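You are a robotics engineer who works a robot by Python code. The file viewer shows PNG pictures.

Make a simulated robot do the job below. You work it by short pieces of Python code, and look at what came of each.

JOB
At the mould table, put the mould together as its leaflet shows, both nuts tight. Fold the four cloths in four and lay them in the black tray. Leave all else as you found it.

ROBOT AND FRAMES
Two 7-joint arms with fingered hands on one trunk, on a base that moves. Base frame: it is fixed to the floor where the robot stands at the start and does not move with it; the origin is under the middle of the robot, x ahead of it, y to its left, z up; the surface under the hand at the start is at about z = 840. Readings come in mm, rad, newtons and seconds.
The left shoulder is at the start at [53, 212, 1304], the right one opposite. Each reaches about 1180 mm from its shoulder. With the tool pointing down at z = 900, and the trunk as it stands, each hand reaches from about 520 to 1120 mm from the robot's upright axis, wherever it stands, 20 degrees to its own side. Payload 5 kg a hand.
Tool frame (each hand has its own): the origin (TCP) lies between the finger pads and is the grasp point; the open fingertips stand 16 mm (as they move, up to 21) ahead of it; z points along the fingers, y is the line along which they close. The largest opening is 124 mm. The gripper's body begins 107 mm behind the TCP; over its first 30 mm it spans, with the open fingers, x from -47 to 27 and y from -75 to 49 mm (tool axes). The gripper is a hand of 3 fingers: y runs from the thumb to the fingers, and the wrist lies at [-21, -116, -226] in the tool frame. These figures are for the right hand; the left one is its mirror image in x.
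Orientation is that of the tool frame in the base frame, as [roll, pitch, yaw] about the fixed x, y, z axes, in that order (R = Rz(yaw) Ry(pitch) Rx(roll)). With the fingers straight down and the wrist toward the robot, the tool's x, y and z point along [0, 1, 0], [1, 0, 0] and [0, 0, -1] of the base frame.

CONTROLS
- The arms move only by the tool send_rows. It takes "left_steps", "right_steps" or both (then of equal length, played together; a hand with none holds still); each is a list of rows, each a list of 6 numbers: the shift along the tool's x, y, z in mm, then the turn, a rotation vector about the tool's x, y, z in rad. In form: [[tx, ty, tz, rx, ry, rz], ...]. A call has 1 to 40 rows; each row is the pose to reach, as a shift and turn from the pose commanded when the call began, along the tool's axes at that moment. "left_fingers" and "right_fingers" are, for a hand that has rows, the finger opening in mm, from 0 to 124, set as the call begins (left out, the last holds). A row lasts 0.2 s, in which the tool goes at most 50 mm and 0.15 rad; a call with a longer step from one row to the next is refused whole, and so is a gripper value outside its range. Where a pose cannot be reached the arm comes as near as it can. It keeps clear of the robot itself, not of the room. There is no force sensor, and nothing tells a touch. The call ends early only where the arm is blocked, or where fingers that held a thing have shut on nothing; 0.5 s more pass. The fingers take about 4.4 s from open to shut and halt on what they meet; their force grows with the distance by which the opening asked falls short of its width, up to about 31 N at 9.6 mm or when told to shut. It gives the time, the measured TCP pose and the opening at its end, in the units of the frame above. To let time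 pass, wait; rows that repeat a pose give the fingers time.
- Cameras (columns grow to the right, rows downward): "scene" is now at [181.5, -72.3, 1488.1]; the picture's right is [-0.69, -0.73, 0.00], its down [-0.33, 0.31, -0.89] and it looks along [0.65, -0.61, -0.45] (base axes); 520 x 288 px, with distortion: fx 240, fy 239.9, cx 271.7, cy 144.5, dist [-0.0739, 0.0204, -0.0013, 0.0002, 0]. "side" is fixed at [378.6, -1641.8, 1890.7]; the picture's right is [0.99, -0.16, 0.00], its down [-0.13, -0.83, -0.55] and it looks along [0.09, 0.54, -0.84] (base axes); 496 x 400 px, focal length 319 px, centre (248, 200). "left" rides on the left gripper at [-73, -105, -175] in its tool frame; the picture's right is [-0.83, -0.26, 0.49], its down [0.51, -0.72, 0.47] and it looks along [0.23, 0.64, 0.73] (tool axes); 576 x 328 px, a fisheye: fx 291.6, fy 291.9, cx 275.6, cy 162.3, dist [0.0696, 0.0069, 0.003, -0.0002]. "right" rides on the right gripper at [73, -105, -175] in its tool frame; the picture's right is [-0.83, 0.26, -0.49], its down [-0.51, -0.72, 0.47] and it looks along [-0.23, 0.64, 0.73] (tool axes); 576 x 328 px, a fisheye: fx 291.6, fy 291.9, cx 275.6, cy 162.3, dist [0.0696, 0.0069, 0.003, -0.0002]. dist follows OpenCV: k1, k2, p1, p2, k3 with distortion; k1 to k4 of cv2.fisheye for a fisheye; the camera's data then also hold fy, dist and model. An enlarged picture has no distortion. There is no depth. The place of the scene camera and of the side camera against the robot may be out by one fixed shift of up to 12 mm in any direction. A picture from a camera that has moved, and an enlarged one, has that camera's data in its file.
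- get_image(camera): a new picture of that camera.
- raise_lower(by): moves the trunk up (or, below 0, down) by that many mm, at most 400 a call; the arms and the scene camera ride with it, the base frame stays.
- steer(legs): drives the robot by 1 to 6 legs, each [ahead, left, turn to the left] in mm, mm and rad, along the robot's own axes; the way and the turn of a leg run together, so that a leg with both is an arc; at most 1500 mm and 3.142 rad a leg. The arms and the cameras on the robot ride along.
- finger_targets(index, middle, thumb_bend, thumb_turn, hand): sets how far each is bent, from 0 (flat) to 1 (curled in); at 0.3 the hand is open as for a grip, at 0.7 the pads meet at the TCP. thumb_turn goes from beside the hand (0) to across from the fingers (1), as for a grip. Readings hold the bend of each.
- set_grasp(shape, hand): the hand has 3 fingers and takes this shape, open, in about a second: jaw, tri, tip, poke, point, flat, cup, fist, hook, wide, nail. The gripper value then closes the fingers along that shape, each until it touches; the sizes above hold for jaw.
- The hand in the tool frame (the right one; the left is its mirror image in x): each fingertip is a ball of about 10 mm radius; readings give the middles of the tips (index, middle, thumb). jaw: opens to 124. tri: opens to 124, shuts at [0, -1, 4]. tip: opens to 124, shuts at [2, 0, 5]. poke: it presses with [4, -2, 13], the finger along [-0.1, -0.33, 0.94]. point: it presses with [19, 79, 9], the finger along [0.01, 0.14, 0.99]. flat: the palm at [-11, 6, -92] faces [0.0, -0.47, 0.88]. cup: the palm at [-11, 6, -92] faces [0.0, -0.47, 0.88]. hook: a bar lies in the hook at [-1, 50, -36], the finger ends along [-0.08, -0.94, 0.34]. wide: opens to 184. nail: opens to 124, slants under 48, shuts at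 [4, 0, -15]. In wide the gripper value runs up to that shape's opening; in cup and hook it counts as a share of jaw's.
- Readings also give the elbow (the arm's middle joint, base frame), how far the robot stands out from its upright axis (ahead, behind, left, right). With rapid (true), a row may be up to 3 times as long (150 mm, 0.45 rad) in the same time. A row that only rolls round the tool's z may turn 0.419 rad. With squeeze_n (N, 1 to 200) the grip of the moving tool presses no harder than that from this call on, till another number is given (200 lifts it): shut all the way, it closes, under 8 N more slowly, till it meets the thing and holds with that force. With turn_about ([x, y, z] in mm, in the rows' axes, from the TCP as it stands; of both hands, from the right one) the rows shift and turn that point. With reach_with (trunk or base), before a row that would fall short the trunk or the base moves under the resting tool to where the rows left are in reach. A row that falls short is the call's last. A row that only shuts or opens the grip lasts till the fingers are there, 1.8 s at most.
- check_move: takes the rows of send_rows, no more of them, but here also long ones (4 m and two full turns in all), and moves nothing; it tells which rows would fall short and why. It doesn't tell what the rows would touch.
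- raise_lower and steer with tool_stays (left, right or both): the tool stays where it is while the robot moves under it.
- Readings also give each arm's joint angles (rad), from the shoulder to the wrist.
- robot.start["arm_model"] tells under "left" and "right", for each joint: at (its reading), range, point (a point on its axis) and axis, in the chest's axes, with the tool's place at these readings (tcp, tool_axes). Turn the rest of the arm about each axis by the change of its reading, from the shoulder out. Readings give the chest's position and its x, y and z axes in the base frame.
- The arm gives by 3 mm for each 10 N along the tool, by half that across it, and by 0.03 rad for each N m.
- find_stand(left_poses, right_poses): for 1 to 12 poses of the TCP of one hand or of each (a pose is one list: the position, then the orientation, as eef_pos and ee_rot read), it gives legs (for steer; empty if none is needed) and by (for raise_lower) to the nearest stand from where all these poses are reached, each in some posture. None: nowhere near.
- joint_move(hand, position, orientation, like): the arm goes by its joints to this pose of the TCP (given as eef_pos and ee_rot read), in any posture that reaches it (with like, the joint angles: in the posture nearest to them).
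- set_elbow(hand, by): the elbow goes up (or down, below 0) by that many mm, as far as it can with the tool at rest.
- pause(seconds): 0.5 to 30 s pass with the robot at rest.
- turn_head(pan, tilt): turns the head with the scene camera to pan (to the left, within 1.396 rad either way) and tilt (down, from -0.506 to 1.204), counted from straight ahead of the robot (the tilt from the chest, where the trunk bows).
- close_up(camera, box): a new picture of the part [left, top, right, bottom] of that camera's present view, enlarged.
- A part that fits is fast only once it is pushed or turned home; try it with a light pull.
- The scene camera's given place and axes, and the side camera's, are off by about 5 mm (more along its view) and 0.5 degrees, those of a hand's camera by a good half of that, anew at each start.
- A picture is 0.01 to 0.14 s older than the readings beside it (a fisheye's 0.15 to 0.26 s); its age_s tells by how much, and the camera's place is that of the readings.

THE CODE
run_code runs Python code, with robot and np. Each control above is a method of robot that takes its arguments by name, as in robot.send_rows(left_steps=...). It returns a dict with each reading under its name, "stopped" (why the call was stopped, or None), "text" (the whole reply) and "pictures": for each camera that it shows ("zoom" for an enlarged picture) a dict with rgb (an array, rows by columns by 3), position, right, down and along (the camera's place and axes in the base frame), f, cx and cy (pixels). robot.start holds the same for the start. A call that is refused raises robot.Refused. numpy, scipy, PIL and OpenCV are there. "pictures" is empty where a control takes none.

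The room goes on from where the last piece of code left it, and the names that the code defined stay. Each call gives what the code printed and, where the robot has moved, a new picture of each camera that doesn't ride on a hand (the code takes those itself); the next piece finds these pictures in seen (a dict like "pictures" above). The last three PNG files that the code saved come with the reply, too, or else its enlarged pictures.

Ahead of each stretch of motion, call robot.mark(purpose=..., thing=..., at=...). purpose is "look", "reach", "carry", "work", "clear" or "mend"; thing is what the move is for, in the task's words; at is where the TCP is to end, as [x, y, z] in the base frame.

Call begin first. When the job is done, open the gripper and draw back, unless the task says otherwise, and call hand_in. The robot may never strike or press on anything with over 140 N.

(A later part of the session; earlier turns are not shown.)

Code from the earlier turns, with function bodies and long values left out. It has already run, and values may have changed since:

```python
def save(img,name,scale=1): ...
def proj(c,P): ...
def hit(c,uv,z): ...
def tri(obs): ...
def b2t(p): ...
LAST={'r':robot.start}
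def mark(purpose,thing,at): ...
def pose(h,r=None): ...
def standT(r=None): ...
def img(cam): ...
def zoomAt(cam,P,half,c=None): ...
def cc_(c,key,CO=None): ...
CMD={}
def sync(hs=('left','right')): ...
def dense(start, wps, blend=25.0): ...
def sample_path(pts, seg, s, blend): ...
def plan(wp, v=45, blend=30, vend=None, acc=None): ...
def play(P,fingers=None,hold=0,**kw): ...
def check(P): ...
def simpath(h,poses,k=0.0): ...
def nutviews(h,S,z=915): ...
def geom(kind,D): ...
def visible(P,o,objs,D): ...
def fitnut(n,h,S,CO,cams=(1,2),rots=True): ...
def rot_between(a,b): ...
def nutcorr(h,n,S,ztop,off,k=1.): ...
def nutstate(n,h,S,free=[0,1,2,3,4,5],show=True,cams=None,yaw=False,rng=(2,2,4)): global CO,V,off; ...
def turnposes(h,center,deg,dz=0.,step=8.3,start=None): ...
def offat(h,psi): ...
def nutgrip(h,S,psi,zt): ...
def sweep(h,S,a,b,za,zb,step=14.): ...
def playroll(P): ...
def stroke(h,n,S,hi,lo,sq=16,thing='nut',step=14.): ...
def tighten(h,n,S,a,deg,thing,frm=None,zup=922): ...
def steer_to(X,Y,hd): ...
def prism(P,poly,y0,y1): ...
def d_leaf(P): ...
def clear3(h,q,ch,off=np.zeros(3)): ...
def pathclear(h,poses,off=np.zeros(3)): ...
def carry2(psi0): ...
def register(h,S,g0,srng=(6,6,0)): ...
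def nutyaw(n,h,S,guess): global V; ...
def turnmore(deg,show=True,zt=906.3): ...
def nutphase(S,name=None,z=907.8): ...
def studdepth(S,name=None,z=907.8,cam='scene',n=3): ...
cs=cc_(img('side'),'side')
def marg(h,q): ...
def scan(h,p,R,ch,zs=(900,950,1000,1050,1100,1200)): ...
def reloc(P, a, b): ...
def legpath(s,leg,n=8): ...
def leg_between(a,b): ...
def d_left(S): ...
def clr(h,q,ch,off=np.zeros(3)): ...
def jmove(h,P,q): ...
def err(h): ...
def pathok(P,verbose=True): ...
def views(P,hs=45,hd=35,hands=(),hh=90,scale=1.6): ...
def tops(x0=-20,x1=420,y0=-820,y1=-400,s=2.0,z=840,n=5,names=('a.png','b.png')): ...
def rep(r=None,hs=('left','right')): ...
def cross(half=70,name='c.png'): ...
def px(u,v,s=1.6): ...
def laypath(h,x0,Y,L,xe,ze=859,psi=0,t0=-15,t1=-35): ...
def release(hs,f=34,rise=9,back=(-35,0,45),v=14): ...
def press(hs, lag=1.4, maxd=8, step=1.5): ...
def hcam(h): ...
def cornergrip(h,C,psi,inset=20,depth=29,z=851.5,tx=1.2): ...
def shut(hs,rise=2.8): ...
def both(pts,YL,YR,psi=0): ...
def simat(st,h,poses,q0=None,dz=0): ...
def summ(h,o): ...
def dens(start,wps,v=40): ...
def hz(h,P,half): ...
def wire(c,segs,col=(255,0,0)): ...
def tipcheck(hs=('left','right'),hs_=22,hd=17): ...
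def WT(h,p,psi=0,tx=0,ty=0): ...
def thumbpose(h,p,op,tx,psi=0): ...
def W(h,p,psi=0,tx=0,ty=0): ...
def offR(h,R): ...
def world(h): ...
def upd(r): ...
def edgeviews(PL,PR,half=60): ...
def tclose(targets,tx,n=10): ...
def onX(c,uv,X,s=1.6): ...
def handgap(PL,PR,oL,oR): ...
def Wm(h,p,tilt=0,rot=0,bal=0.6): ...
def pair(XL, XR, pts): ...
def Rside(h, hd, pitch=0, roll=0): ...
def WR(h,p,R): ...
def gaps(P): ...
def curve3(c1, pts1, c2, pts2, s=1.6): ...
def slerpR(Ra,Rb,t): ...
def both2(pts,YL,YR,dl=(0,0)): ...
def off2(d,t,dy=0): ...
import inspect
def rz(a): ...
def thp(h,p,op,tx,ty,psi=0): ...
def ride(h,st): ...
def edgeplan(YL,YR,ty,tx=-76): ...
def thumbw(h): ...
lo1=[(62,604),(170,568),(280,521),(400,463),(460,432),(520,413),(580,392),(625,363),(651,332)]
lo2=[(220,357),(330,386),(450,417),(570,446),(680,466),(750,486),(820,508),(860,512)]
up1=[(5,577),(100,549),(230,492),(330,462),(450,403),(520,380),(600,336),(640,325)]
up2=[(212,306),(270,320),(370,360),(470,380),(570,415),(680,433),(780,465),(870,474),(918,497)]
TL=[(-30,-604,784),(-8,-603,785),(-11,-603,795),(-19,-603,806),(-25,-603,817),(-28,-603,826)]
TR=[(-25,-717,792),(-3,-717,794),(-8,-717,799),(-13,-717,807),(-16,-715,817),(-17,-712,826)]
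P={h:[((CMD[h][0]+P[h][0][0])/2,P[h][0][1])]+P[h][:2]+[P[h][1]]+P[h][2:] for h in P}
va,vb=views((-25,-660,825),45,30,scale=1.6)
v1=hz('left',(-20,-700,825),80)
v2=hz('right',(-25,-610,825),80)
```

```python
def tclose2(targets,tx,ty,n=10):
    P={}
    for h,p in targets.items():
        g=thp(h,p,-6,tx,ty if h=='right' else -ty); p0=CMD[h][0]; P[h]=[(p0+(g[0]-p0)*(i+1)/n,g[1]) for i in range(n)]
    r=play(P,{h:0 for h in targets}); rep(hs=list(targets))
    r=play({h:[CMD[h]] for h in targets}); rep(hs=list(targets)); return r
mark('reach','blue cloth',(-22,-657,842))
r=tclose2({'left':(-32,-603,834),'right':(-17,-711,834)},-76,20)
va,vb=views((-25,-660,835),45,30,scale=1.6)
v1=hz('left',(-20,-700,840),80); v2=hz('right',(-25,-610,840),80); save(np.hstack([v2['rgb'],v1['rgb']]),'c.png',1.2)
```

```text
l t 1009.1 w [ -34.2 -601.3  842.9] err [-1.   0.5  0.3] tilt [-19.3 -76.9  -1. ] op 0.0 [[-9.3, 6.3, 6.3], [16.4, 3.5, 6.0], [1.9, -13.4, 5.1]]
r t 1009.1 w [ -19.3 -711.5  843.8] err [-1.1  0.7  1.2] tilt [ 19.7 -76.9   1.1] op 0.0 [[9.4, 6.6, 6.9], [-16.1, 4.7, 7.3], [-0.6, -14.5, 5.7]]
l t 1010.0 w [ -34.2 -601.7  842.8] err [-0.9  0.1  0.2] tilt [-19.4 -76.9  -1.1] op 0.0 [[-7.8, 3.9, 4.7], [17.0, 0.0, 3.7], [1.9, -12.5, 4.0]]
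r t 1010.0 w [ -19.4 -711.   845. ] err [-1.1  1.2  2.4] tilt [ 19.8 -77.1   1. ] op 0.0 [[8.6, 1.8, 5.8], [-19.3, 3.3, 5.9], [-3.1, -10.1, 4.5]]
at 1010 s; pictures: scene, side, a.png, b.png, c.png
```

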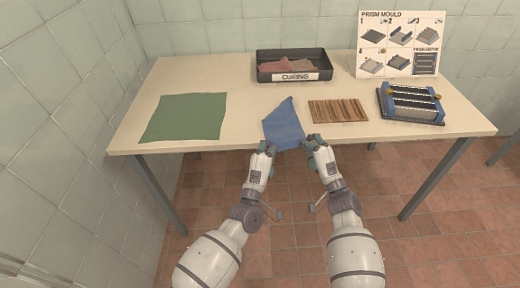

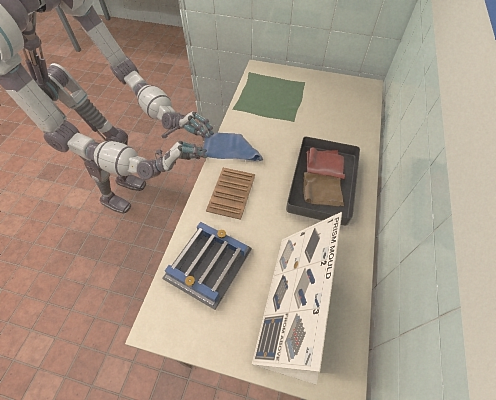

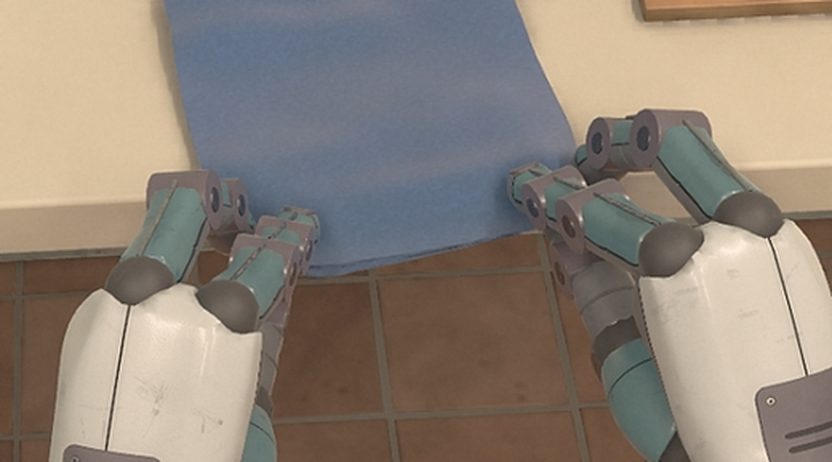

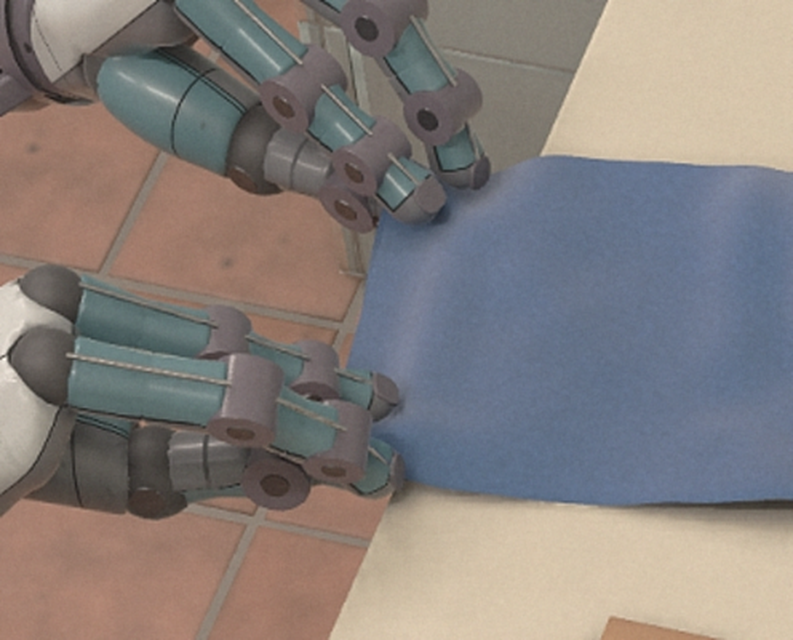

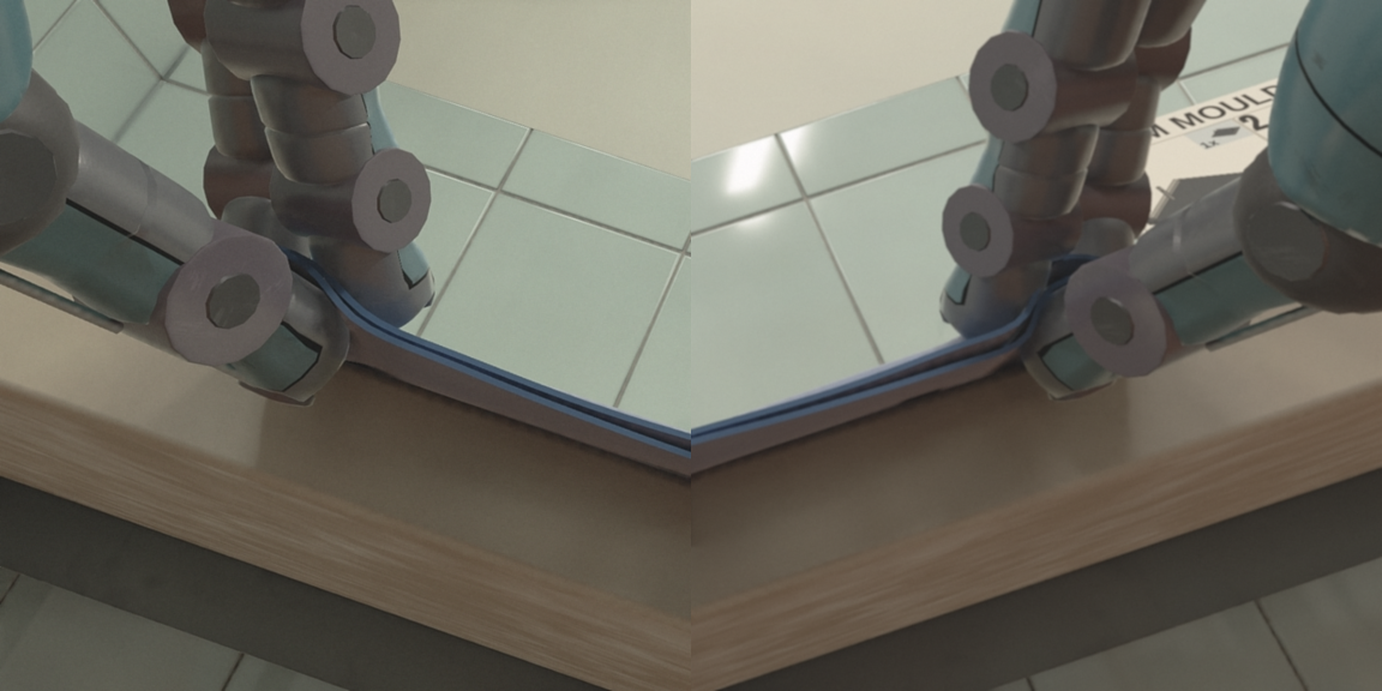

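```python
def tw(pts,YL,YR,ty=20,dl=(0,0)):
    return {'left':[W('left',(x+dl[0],YL,z+dl[1]),0,t,-ty) for x,z,t in pts],'right':[W('right',(x,YR,z),0,t,ty) for x,z,t in pts]}
wp=tw([(-12,885,-62),(35,990,-38),(115,1100,-22),(170,1200,-14)],-603,-709)
wp['left'][0]=W('left',(-22,-603,885),0,-62,-20)
P=plan(wp,v=36,blend=40)
ok=pathok(P); print(ok,min(gaps(P)))
if ok:
    mark('carry','blue cloth',(170,-656,1200))
    r=play(P,hold=3); rep()
    va,vb=views((170,-656,1060),62,50,scale=1.6)
```

```text
left 15 rows {'leaf': 544, 'back': 506, 'left': 356, 'table': 103} err 19.2 marg 0.01 elb [-330. -535. 1092.] q [ 1.38 -0.33  0.25  1.42 -0.16 -1.46  0.08]
right 15 rows {'leaf': 439, 'back': 505, 'left': 758, 'table': 78} err 0.0 marg 0.43 elb [ -368. -1034.  1288.] q [ 1.88  0.56 -1.31  1.3   1.17 -0.86  0.77]
False 45
at 1010 s; pictures: scene, side
```

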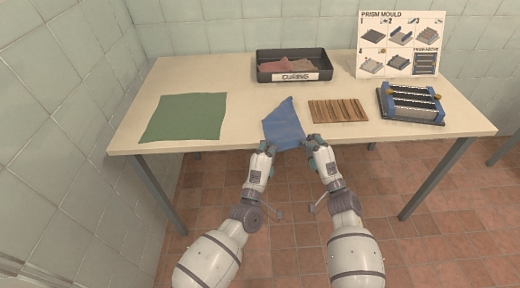

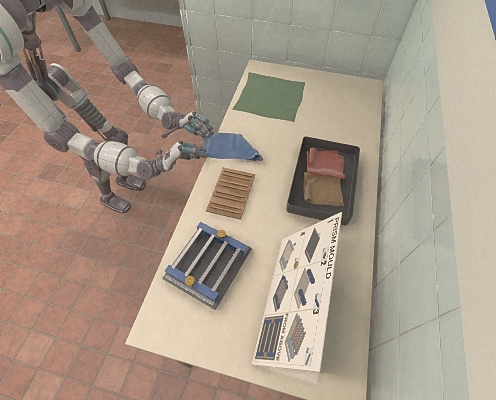

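```python
print(LAST['r']['left_joint angles'],LAST['r']['right_joint angles'])
o=simpath('left',P['left']); print(np.c_[np.array([q for q,e,Pj in o]).round(2),np.round([e for q,e,Pj in o],1)])
o=simpath('right',P['right']); print(np.c_[np.array([q for q,e,Pj in o]).round(2),np.round([e for q,e,Pj in o],1)][:8])
print(check(P)['text'][:600])
```

```text
[0.466, 0.223, -0.515, 1.541, 0.799, 0.548, -0.524] [0.454, 0.003, -0.012, 1.452, -0.702, 0.599, 0.878]
[[ 0.45  0.2  -0.47  1.58  0.83  0.47 -0.56  0.  ]
 [ 0.42  0.12 -0.37  1.66  0.9   0.28 -0.67  0.  ]
 [ 0.38 -0.08 -0.17  1.74  0.94 -0.02 -0.85  0.  ]
 [ 0.41 -0.37  0.09  1.81  0.8  -0.36 -0.94  0.  ]
 [ 0.47 -0.39  0.11  1.86  0.44 -0.51 -0.61 19.2 ]
 [ 0.55 -0.39  0.09  1.88  0.2  -0.66 -0.35  8.9 ]
 [ 0.64 -0.39  0.09  1.88  0.08 -0.83 -0.2   2.2 ]
 [ 0.74 -0.39  0.11  1.86  0.   -0.97 -0.13  0.6 ]
 [ 0.85 -0.39  0.13  1.81 -0.04 -1.09 -0.08  0.2 ]
 [ 0.96 -0.39  0.16  1.75 -0.08 -1.19 -0.04  0.  ]
 [ 1.07 -0.38  0.19  1.68 -0.11 -1.28 -0.01  0.  ]
 [ 1.17 -0.37  0.21  1.61 -0.13 -1.35  0.02  0.  ]
 [ 1.26 -0.36  0.22  1.53 -0.15 -1.4   0.05  0.  ]
 [ 1.34 -0.34  0.24  1.46 -0.16 -1.44  0.07  0.  ]
 [ 1.38 -0.33  0.25  1.42 -0.16 -1.46  0.08  0.  ]]
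[[ 0.45  0.03 -0.04  1.49 -0.72  0.51  0.93  0.  ]
 [ 0.45  0.11 -0.13  1.58 -0.76  0.34  1.06  0.  ]
 [ 0.5   0.27 -0.29  1.67 -0.77  0.1   1.24  0.  ]
 [ 0.62  0.48 -0.52  1.74 -0.68 -0.16  1.4   0.  ]
 [ 0.81  0.64 -0.75  1.79 -0.48 -0.36  1.45  0.  ]
 [ 1.    0.73 -0.92  1.81 -0.23 -0.48  1.41  0.  ]
 [ 1.18  0.76 -1.05  1.81  0.   -0.56  1.36  0.  ]
 [ 1.33  0.77 -1.14  1.78  0.22 -0.61  1.29  0.  ]]
every row is in reach
left fingertips at the last pose, as now bent (base frame): [[553.0, -690.0, 1206.0], [561.0, -668.0, 1198.0], [543.0, -675.0, 1200.0]]
right fingertips at the last pose, as now bent (base frame): [[513.0, -773.0, 1202.0], [507.0, -799.0, 1192.0], [499.0, -779.0, 1196.0]]
at 1010 s; pictures: scene, side
```

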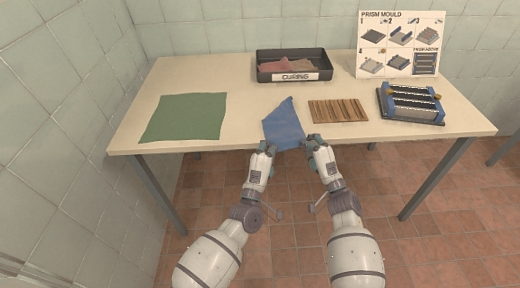

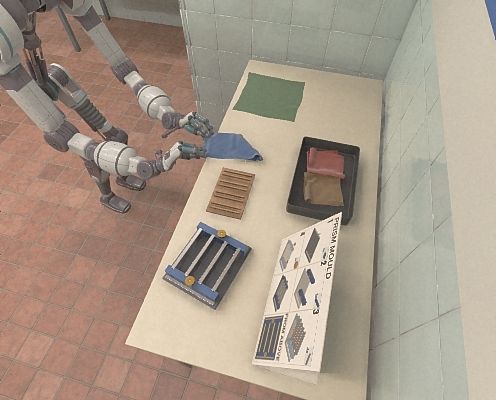

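```python
wp=tw([(-12,885,-62),(35,990,-38),(115,1100,-22),(170,1200,-14)],-604,-708)
wp['left'][0]=W('left',(-22,-604,885),0,-62,-20)
D={h:dense(CMD[h],w) for h,w in wp.items()}; seg=np.max([D[h][1] for h in D],0); print(seg)
s=[];x=0
while x<seg.sum()-1:
    v=np.interp(x,[0,20,170,260,seg.sum()-70,seg.sum()],[12,19,20,38,36,10]); x=min(seg.sum(),x+v); s.append(x)
P={h:sample_path(D[h][0],seg,np.array(s),40) for h in D}
o=simpath('left',P['left']); print(len(s),np.round([e for q,e,Pj in o],1)); print(check(P)['text'][:60])
mark('carry','blue cloth',(170,-656,1200))
r=play(P,hold=3); rep(); print(r['left_joint angles'],r['right_joint angles'])
va,vb=views((170,-656,1060),62,50,scale=1.6)
```

```text
[ 81.37 139.49 136.9  114.63]
20 [ 0.   0.   0.   0.   0.   0.   4.  13.1  8.9  4.2  1.8  0.8  0.3  0.1  0.   0.   0.   0.   0.   0. ]
every row is in reach
left fingertips at the last pose, as n
l t 1014.8 w [ 169.7 -604.1 1200.7] err [-0.3 -0.1  0.7] tilt [  0.2 -13.9 -20.1] op 0.0 [[-7.8, 3.9, 4.7], [17.5, 0.4, 4.4], [2.1, -12.0, 4.0]]
r t 1014.8 w [ 168.7 -707.7 1200.5] err [-1.3  0.3  0.5] tilt [  0.4 -14.2  20. ] op 0.0 [[9.4, 2.7, 4.4], [-18.8, 4.1, 5.1], [-3.1, -10.1, 4.5]]
[1.41, 0.15, -0.379, 1.419, 0.356, -1.408, 0.613] [1.815, 0.545, -1.204, 1.309, 1.121, -0.918, 0.737]
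at 1016 s; pictures: scene, side, a.png, b.png
```

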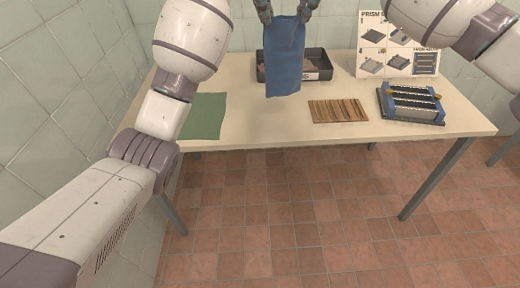

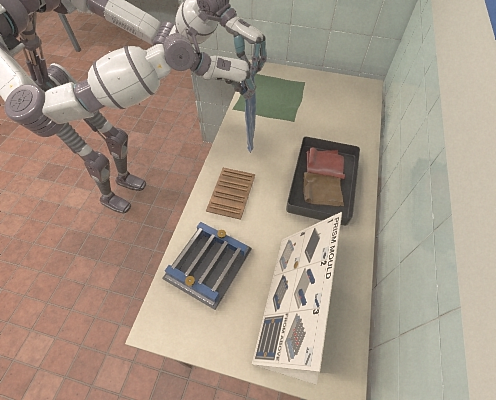

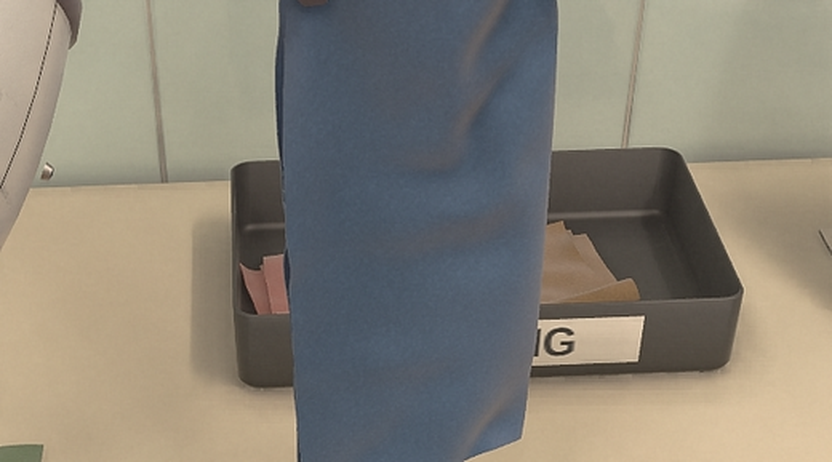

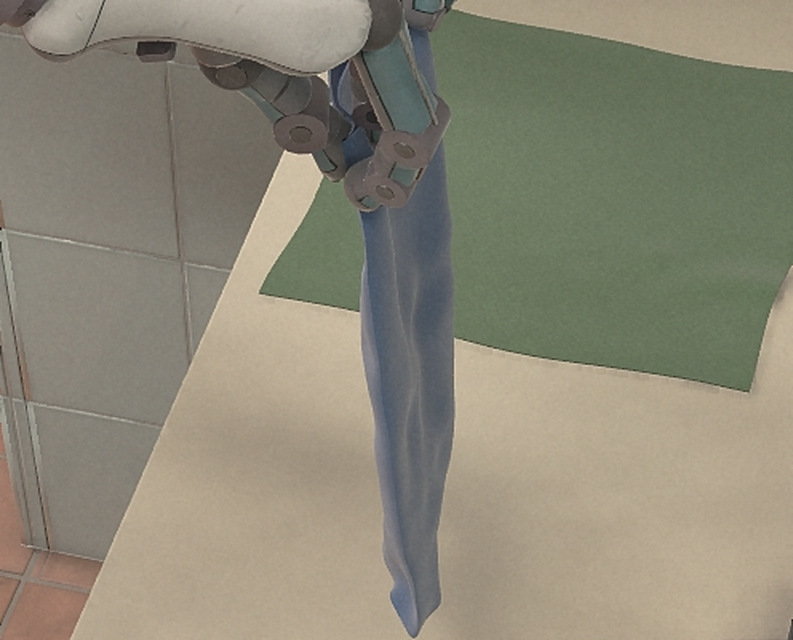

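```python
va,vb=views((175,-656,960),36,22,scale=1.6)
vc=cc_(zoomAt('scene',np.array((170,-656,1190.)),36,cc_(img('scene'),'scene')),'scene'); save(vc['rgb'],'c.png',1.6)
```

```text
at 1017 s; pictures: a.png, b.png, c.png
```

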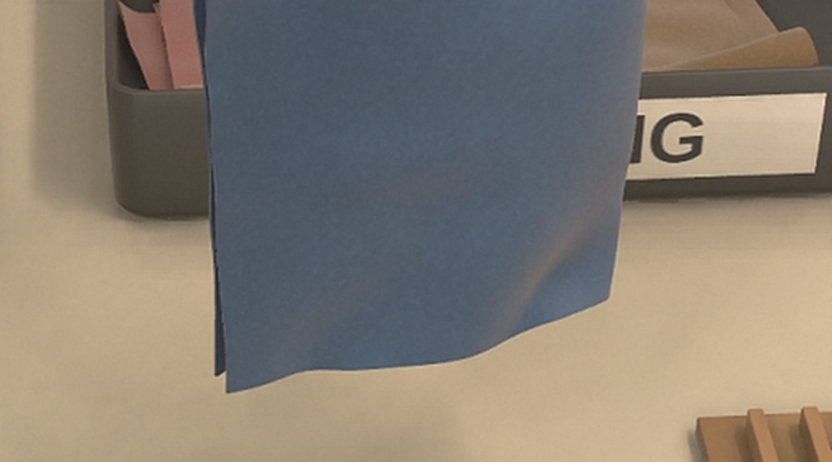

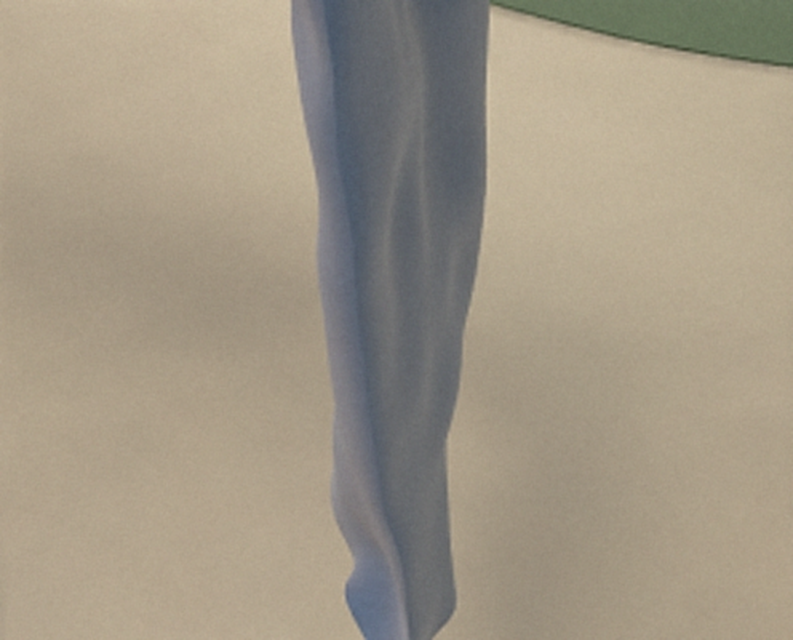

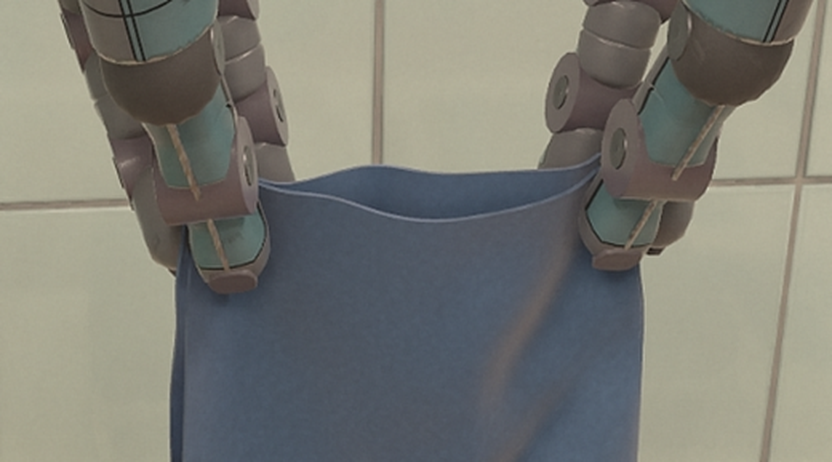

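```python
vb2=cc_(zoomAt('side',np.array((185,-680,925.)),18,cs),'side'); save(vb2['rgb'],'c.png',1.6)
for X in (175,190,205): print(X,onX(va,(227,393),X),onX(va,(216,376),X),onX(va,(608,297),X),onX(va,(420,367),X))
print([onX(vc,p,168) for p in [(262,180),(598,155),(420,220),(177,300),(642,290)]])
vt=cc_(zoomAt('side',np.array((500,-735,860.)),52,cs),'side'); save(vt['rgb'],'b.png',1.6)
```

```text
175 [ 175. -593.  900.] [ 175. -589.  908.] [ 175. -722.  932.] [ 175. -659.  908.]
190 [ 190. -593.  890.] [ 190. -590.  897.] [ 190. -724.  922.] [ 190. -661.  897.]
205 [ 205. -594.  879.] [ 205. -590.  886.] [ 205. -727.  912.] [ 205. -662.  886.]
[array([ 168., -614., 1206.]), array([ 168., -705., 1209.]), array([ 168., -657., 1194.]), array([ 168., -590., 1176.]), array([ 168., -720., 1174.])]
at 1017 s; pictures: c.png, b.png
```

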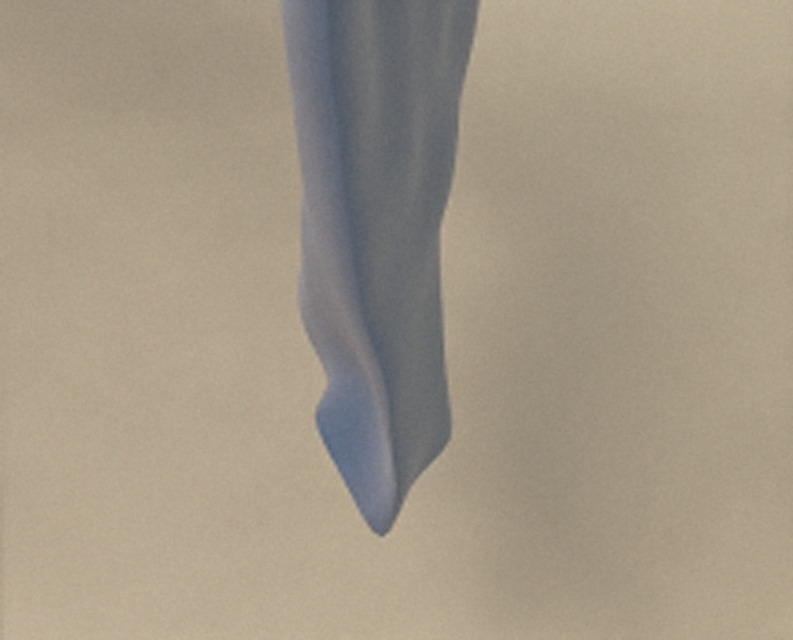

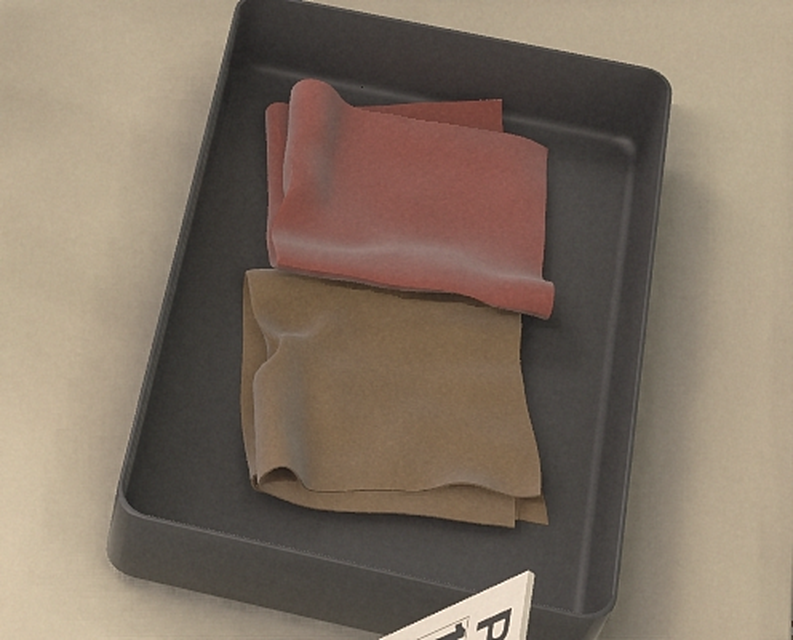

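```python
print('F',tri([(va,px(608,297)),(vb2,px(381,536))]))
for nm,uv,z in [('br',(246,270),852),('br',(256,490),852),('br',(548,524),845),('br',(541,495),856),('br',(520,315),852),('red top',(548,148),856),('red bot',(501,99),850),('red',(552,300),865),('red',(272,262),860),('red',(267,105),848),('red',(300,82),870),('rim',(122,500),897),('rim',(610,605),897),('rim',(668,72),897),('rim',(243,2),897)]:
    print(nm,np.round(hit(vt,px(*uv),z)).ravel())
```

```text
F (array([ 194.21, -725.69,  918.76]), array([0.57, 0.57]))
br [ 418. -716.  852.]
br [ 446. -854.  852.]
br [ 592. -832.  845.]
br [ 585. -823.  856.]
br [ 563. -708.  852.]
red top [ 566. -591.  856.]
red bot [ 537. -555.  850.]
red [ 577. -705.  865.]
red [ 430. -713.  860.]
red [ 410. -592.  848.]
red [ 425. -591.  870.]
rim [ 382. -907.  897.]
rim [ 615. -906.  897.]
rim [ 617. -558.  897.]
rim [ 384. -566.  897.]
at 1017 s; pictures: none, as the robot has not moved
```

```python
for X in (140,155,170,185):
    for uv in [(227,393),(216,376),(420,367),(480,354)]:
        p=onX(va,uv,X); print(X,uv,p,(proj(vb2,p)*1.6).round())
vl=hz('left',(180,-640,920),45); vr=hz('right',(180,-640,920),45)
save(np.hstack([img('left')['rgb'],img('right')['rgb']]),'c.png',1.3)
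save(np.hstack([vl['rgb'],vr['rgb']]),'b.png',1.2)
```

```text
140 (227, 393) [ 140. -592.  926.] [286. -55.]
140 (216, 376) [ 140. -589.  933.] [290. -93.]
140 (420, 367) [ 140. -655.  932.] [198. 153.]
140 (480, 354) [ 140. -675.  936.] [169. 213.]
155 (227, 393) [ 155. -593.  915.] [360.   5.]
155 (216, 376) [ 155. -589.  922.] [365. -36.]
155 (420, 367) [ 155. -657.  922.] [273. 213.]
155 (480, 354) [ 155. -677.  926.] [245. 274.]
170 (227, 393) [ 170. -593.  904.] [434.  61.]
170 (216, 376) [ 170. -589.  911.] [440.  20.]
170 (420, 367) [ 170. -658.  911.] [349. 273.]
170 (480, 354) [ 170. -679.  915.] [320. 338.]
185 (227, 393) [ 185. -593.  893.] [508. 116.]
185 (216, 376) [ 185. -590.  901.] [513.  75.]
185 (420, 367) [ 185. -660.  900.] [423. 337.]
185 (480, 354) [ 185. -681.  905.] [395. 398.]
at 1017 s; pictures: c.png, b.png
```

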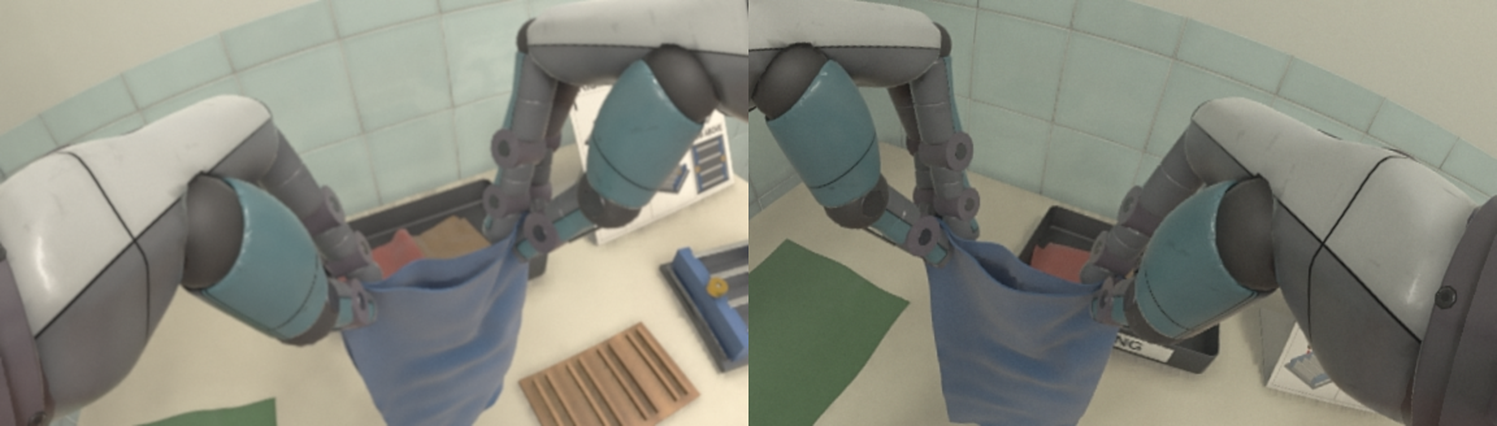

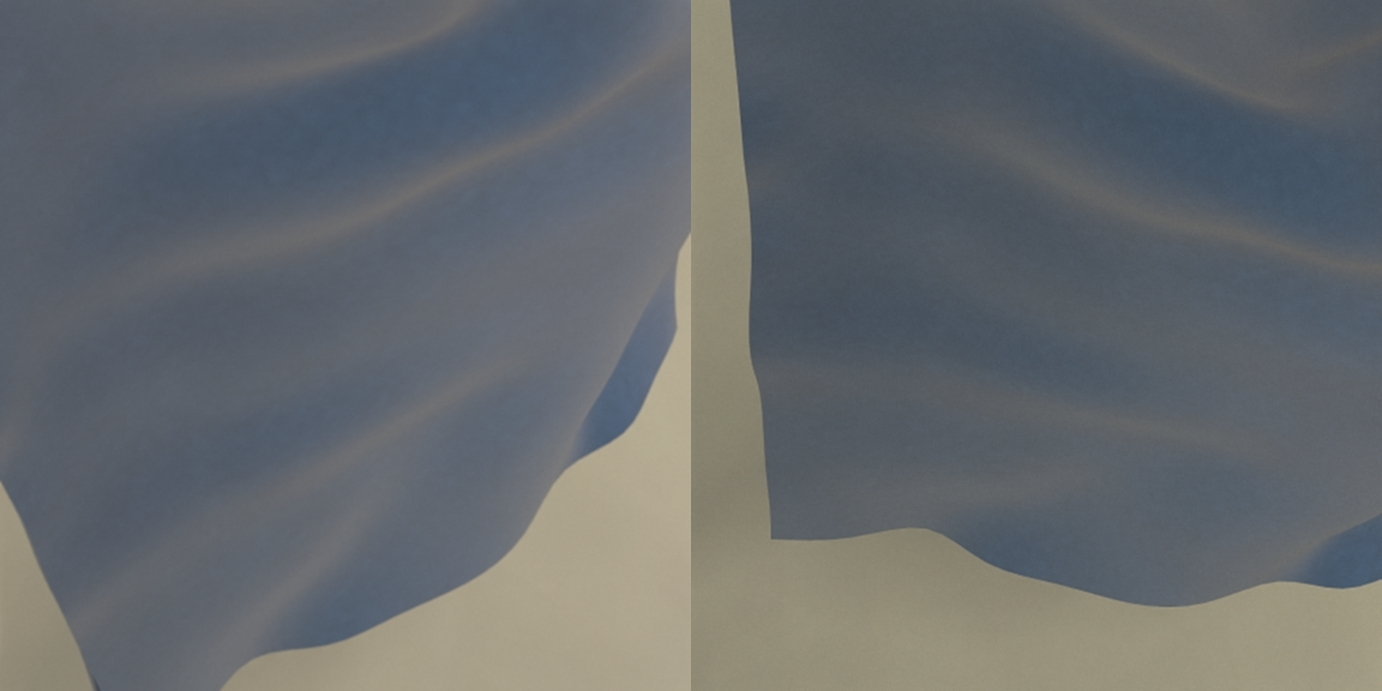

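```python
print(tri([(va,px(227,393)),(vr,px(772-691,539,1.2))]))
zb=862
def zlay(Yc,d,x0,zb,sp=104,ty=20):
    # d=+1: lower edge near the robot at x0, fold far, finish moving toward the robot; d=-1 mirrored
    rel=[(-22,290,12),(32,262,9),(105,212,5),(174,135,2),(143,133,-2),(84,114,-12),(43,70,-24),(33,34,-31)]
    return tw([(x0+d*a,zb+z,t*d) for a,z,t in rel],Yc+sp/2,Yc-sp/2,ty)
for st in [(-350,-740,0),(-400,-760,0),(-400,-730,0)]:
  for d,x0 in ((1,425),(-1,575)):
    wp=zlay(-785,d,x0,zb); print(st,d)
    for h in wp: summ(h,simat(st,h,dens(ride(h,st),[W(h,(400,wp[h][0][0][1],1205),0,-8,20 if h=='right' else -20)]+wp[h])))
```

```text
(array([ 152.14, -593.9 ,  916.19]), array([1.57, 1.57]))
(-350, -740, 0) 1
  left err 0.0 marg 0.03 joint 6 row 8 / 22 {'leaf': 280, 'back': 77, 'left': 451, 'table': -12} elb [-112. -436.  870.] q [ 0.69  0.23 -0.45  1.8   0.05 -0.79  0.63]
  right err 0.0 marg 0.54 joint 4 row 6 / 22 {'leaf': 76, 'back': 66, 'left': 858, 'table': 44} elb [  -35. -1276.  1063.] q [ 1.14  0.81 -1.17  1.83 -0.09 -0.68  1.56]
(-350, -740, 0) -1
  left err 0.0 marg 0.21 joint 6 row 5 / 24 {'leaf': 263, 'back': 83, 'left': 459, 'table': 30} elb [ 125. -525. 1070.] q [ 1.35  0.04 -0.4   0.87  0.59 -1.59  0.52]
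  right err 0.0 marg 0.55 joint 4 row 6 / 24 {'leaf': 31, 'back': 66, 'left': 858, 'table': 42} elb [  141. -1113.  1178.] q [ 1.63  0.41 -1.33  0.91  1.48 -1.25  0.63]
(-400, -760, 0) 1
  left err 0.0 marg 0.12 joint 6 row 7 / 20 {'leaf': 281, 'back': 75, 'left': 475, 'table': 24} elb [-129. -460.  884.] q [ 0.76  0.22 -0.42  1.68  0.13 -0.74  0.55]
  right err 0.0 marg 0.69 joint 4 row 5 / 21 {'leaf': 76, 'back': 76, 'left': 877, 'table': 44} elb [  -51. -1262.  1058.] q [ 1.2   0.72 -1.18  1.69 -0.04 -0.64  1.51]
(-400, -760, 0) -1
  left err 0.0 marg 0.29 joint 6 row 4 / 23 {'leaf': 263, 'back': 92, 'left': 479, 'table': 43} elb [ 111. -568. 1151.] q [ 1.54 -0.01 -0.39  0.48  0.6  -1.44  0.37]
  right err 0.0 marg 0.49 joint 4 row 22 / 23 {'leaf': 35, 'back': 92, 'left': 877, 'table': 42} elb [  119. -1038.  1193.] q [ 1.68  0.21 -1.3   0.52  1.49 -1.26  0.44]
(-400, -730, 0) 1
  left err 0.0 marg 0.11 joint 6 row 7 / 21 {'leaf': 280, 'back': 77, 'left': 460, 'table': 17} elb [-122. -445.  885.] q [ 0.78  0.19 -0.46  1.66  0.07 -0.75  0.61]
  right err 0.0 marg 0.68 joint 4 row 5 / 21 {'leaf': 76, 'back': 76, 'left': 849, 'table': 44} elb [  -65. -1247.  1060.] q [ 1.17  0.76 -1.14  1.7  -0.01 -0.6   1.47]
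(-400, -730, 0) -1
  left err 0.0 marg 0.29 joint 6 row 4 / 23 {'leaf': 263, 'back': 93, 'left': 466, 'table': 43} elb [ 113. -558. 1161.] q [ 1.56 -0.05 -0.4   0.43  0.59 -1.41  0.39]
  right err 0.0 marg 0.49 joint 4 row 22 / 23 {'leaf': 35, 'back': 91, 'left': 849, 'table': 42} elb [  116. -1025.  1194.] q [ 1.68  0.25 -1.3   0.53  1.51 -1.27  0.41]
at 1017 s; pictures: none, as the robot has not moved
```

```python
Yc=-785; x0=438; zb=858
ph1=[(350,1165,-8),(440,1148,2),(515,1105,7),(565,1060,5),(x0+174,zb+135,2)]
ph2=[(x0+143,zb+133,-2),(x0+84,zb+114,-11),(x0+43,zb+70,-21),(x0+33,zb+36,-27)]
wp=tw(ph1+ph2,Yc+52,Yc-52)
for st in [(-400,-705,-6.6),(-430,-705,-6.6),(-430,-740,-3)]:
    print(st)
    for h in wp:
        s0=W(h,(329,Yc+(52 if h=='left' else -52),1200),0,-14,20 if h=='right' else -20)
        o0=simat(st,h,dens(ride(h,st),[s0])); o=simat(st,h,dens(s0,wp[h]),o0[-1][0]); summ(h,o)
```

```text
(-400, -705, -6.6)
  left err 0.0 marg 0.2 joint 6 row 0 / 16 {'leaf': 278, 'back': 61, 'left': 444, 'table': 4} elb [ -89. -428.  890.] q [ 0.78  0.24 -0.39  1.68  0.08 -0.84  0.65]
  right err 0.0 marg 0.5 joint 4 row 0 / 16 {'leaf': 73, 'back': 61, 'left': 886, 'table': 45} elb [  -72. -1216.  1068.] q [ 1.28  0.64 -1.21  1.58  0.22 -0.55  1.28]
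(-430, -705, -6.6)
  left err 0.0 marg 0.25 joint 6 row 0 / 16 {'leaf': 278, 'back': 61, 'left': 452, 'table': 25} elb [ -98. -436.  901.] q [ 0.83  0.22 -0.39  1.59  0.1  -0.81  0.63]
  right err 0.0 marg 0.58 joint 4 row 0 / 16 {'leaf': 73, 'back': 61, 'left': 886, 'table': 45} elb [  -83. -1200.  1072.] q [ 1.31  0.59 -1.21  1.48  0.26 -0.51  1.24]
(-430, -740, -3)
  left err 0.0 marg 0.27 joint 6 row 0 / 16 {'leaf': 278, 'back': 61, 'left': 469, 'table': 30} elb [-109. -457.  904.] q [ 0.85  0.21 -0.4   1.57  0.17 -0.79  0.56]
  right err 0.0 marg 0.54 joint 4 row 0 / 16 {'leaf': 73, 'back': 61, 'left': 886, 'table': 45} elb [  -63. -1226.  1073.] q [ 1.3   0.63 -1.21  1.53  0.19 -0.57  1.34]
at 1017 s; pictures: none, as the robot has not moved
```

```python
mark('carry','blue cloth',(329,-785,1200))
r=upd(robot.steer(legs=[steer_to(-630,-677,-6.6)])); sync(); print(r['stopped'],np.round(standT(),1)); rep()
if not r['stopped']:
    r=upd(robot.steer(legs=[steer_to(-440,-705,-6.6)],tool_stays='both')); sync(); print(r['stopped'],np.round(standT(),1)); rep()
    print(r['left_joint angles'],r['right_joint angles'],b2t(r['left_elbow']).round(),b2t(r['right_elbow']).round())
```

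```text
None [-625.4 -673.5   -6.5]
l t 1019.5 w [ 333.6 -732.9 1201.4] err [0. 0. 0.] tilt [  0.1 -13.9 -20.2] op 0.0 [[-7.8, 3.9, 4.7], [17.5, 0.4, 4.4], [2.1, -12.0, 4.0]]
r t 1019.5 w [ 332.8 -836.2 1200.6] err [0. 0. 0.] tilt [  0.2 -14.2  20. ] op 0.0 [[9.4, 2.7, 4.4], [-18.8, 4.1, 5.1], [-3.1, -10.1, 4.5]]
None [-440.6 -707.6   -6.5]
l t 1024.5 w [ 334.7 -733.4 1200.2] err [0. 0. 0.] tilt [  0.  -13.9 -20.1] op 0.0 [[-7.8, 3.9, 4.7], [17.5, 0.4, 4.4], [2.1, -12.0, 4.0]]
r t 1024.5 w [ 334.5 -836.8 1199.6] err [0. 0. 0.] tilt [  0.1 -14.1  20.1] op 0.0 [[9.4, 2.7, 4.4], [-18.8, 4.1, 5.1], [-3.1, -10.1, 4.5]]
[1.196, 0.239, -0.351, 2.0, 0.363, -1.733, 0.749] [1.751, 0.785, -1.185, 1.918, 0.951, -1.089, 1.126] [  14. -444. 1013.] [  -92. -1277.  1250.]
at 1025 s; pictures: scene, side
```

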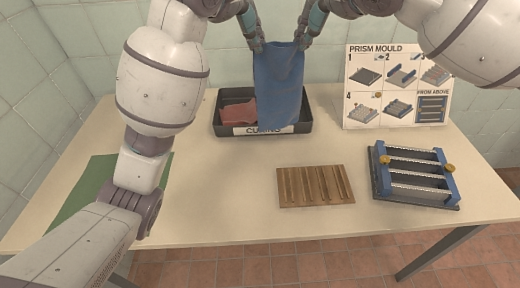

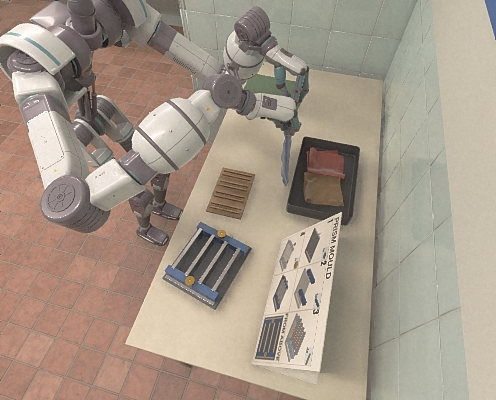

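```python
wp=tw([(345,1160,-9),(420,1146,0),(490,1116,6),(555,1062,5)],Yc+52,Yc-52)
P=plan(wp,v=28,blend=40)
ok=pathok(plan(tw([(345,1160,-9),(420,1146,0),(490,1116,6),(555,1062,5)]+ph1[-1:]+ph2,Yc+52,Yc-52),v=28,blend=30)); print(ok,min(gaps(P)))
if ok:
    mark('work','blue cloth',(555,Yc,1062))
    r=play(P,hold=1); rep()
    va,vb=views((470,-785,900),55,42,scale=1.6)
```

```text
left 22 rows {'leaf': 277, 'back': 64, 'left': 458, 'table': 26} err 0.0 marg 0.28 elb [-102. -442.  905.] q [ 0.86  0.22 -0.38  1.55  0.12 -0.79  0.61]
right 22 rows {'leaf': 72, 'back': 64, 'left': 886, 'table': 45} err 0.0 marg 0.52 elb [  -90. -1191.  1067.] q [ 1.31  0.57 -1.19  1.44  0.3  -0.5   1.18]
True 43
l t 1028.4 w [ 554.4 -732.8 1062.4] err [-0.6  0.2  0.4] tilt [ -0.2   5.2 -20. ] op 0.0 [[-7.8, 3.9, 4.7], [17.6, 0.8, 5.2], [2.6, -12.5, 3.8]]
r t 1028.4 w [ 554.5 -836.9 1062.7] err [-0.5  0.1  0.7] tilt [ 0.3  5.  20.1] op 0.0 [[9.4, 2.7, 4.4], [-18.8, 4.1, 5.1], [-2.7, -8.7, 4.7]]
at 1028 s; pictures: scene, side, a.png, b.png
```

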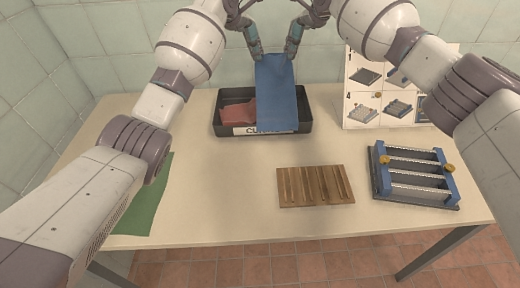

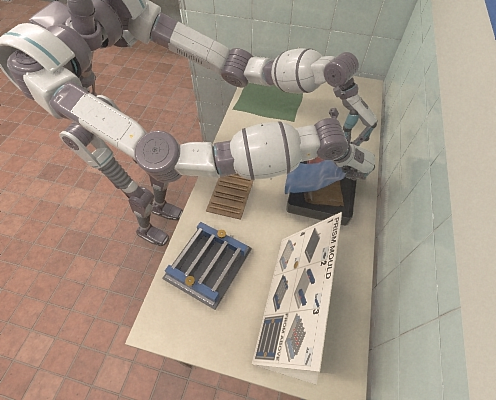

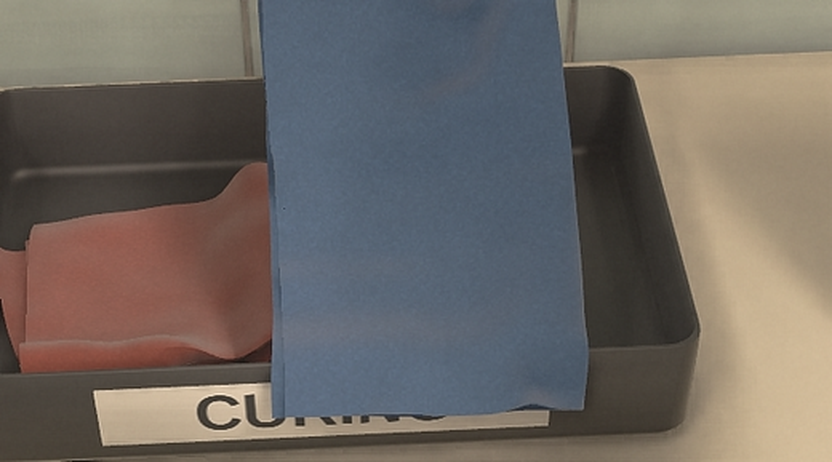

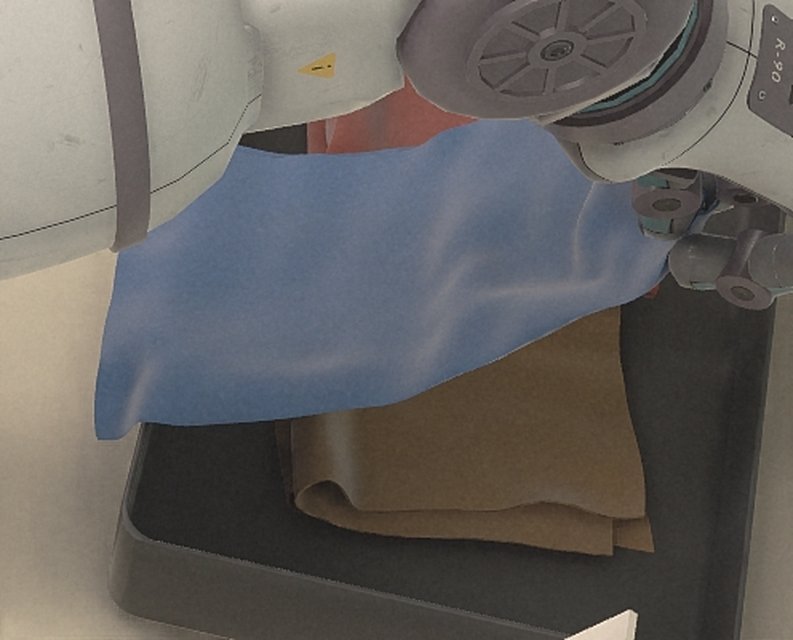

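```python
wp=tw([(605,1018,-2),(640,988,-10)],Yc+52,Yc-52)
P=plan(wp,v=20,blend=30)
ok=pathok(P); print(ok,min(gaps(P)))
if ok:
    mark('work','blue cloth',(640,Yc,988))
    r=play(P,hold=1); rep()
    va,vb=views((470,-785,890),50,42,scale=1.6)
```

```text
left 8 rows {'leaf': 269, 'back': 32, 'left': 499, 'table': 153} err 0.0 marg 0.54 elb [  74. -503. 1108.] q [ 1.44  0.14 -0.47  0.81  0.5  -0.92  0.44]
right 8 rows {'leaf': 59, 'back': 32, 'left': 886, 'table': 153} err 0.0 marg 0.43 elb [  51. -998. 1205.] q [ 1.7   0.11 -1.14  0.47  1.31 -0.67  0.19]
True 43
l t 1030.5 w [ 639.3 -732.8  988.3] err [-0.7  0.2  0.3] tilt [ -0.1  -9.8 -19.9] op 0.0 [[-7.8, 3.9, 4.7], [17.6, 0.8, 5.2], [2.6, -12.5, 3.8]]
r t 1030.5 w [ 639.6 -837.2  989.4] err [-0.4 -0.2  1.4] tilt [-0.  -9.9 19.8] op 0.0 [[9.4, 2.7, 4.4], [-18.8, 4.1, 5.1], [-2.7, -8.7, 4.7]]
at 1031 s; pictures: scene, side, a.png, b.png
```

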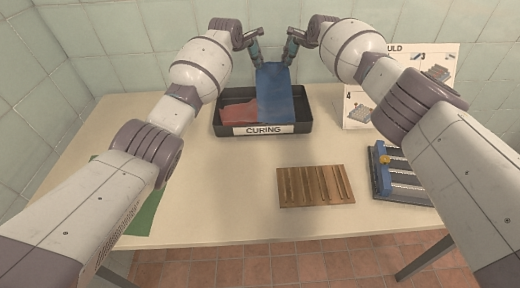

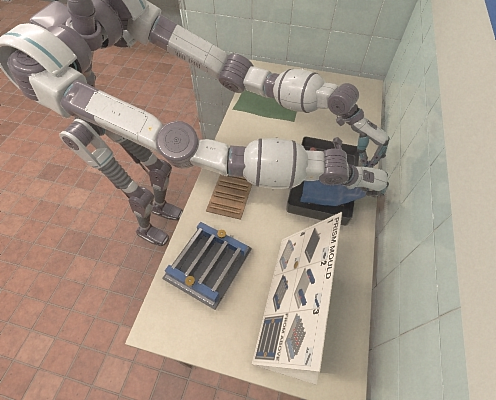

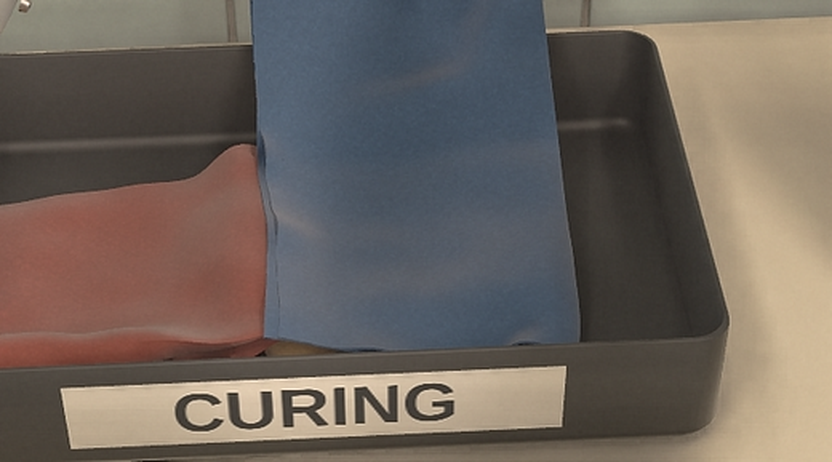

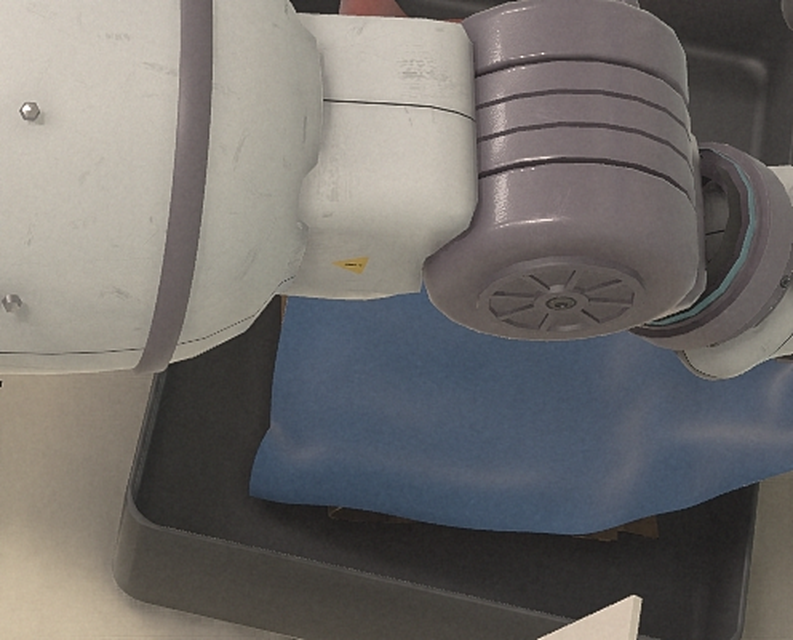

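```python
for z in (855,865,872):
    print(z,[np.round(hit(vb,px(*uv),z)).ravel() for uv in [(250,495),(270,425),(283,297),(500,532)]],np.round(hit(va,px(265,338),z)).ravel(),np.round(hit(va,px(578,340),z)).ravel())
vl=hz('left',(440,-790,865),70); vr=hz('right',(440,-780,865),70)
save(np.hstack([img('left')['rgb'],img('right')['rgb']]),'c.png',1.3)
save(np.hstack([vl['rgb'],vr['rgb']]),'b.png',1.2)
```

```text
855 [array([ 427., -861.,  855.]), array([ 429., -825.,  855.]), array([ 424., -758.,  855.]), array([ 528., -853.,  855.])] [ 443. -714.  855.] [ 431. -857.  855.]
865 [array([ 427., -868.,  865.]), array([ 429., -832.,  865.]), array([ 423., -766.,  865.]), array([ 527., -860.,  865.])] [ 431. -714.  865.] [ 419. -855.  865.]
872 [array([ 427., -873.,  872.]), array([ 429., -837.,  872.]), array([ 423., -771.,  872.]), array([ 526., -864.,  872.])] [ 423. -714.  872.] [ 411. -853.  872.]
at 1031 s; pictures: c.png, b.png
```

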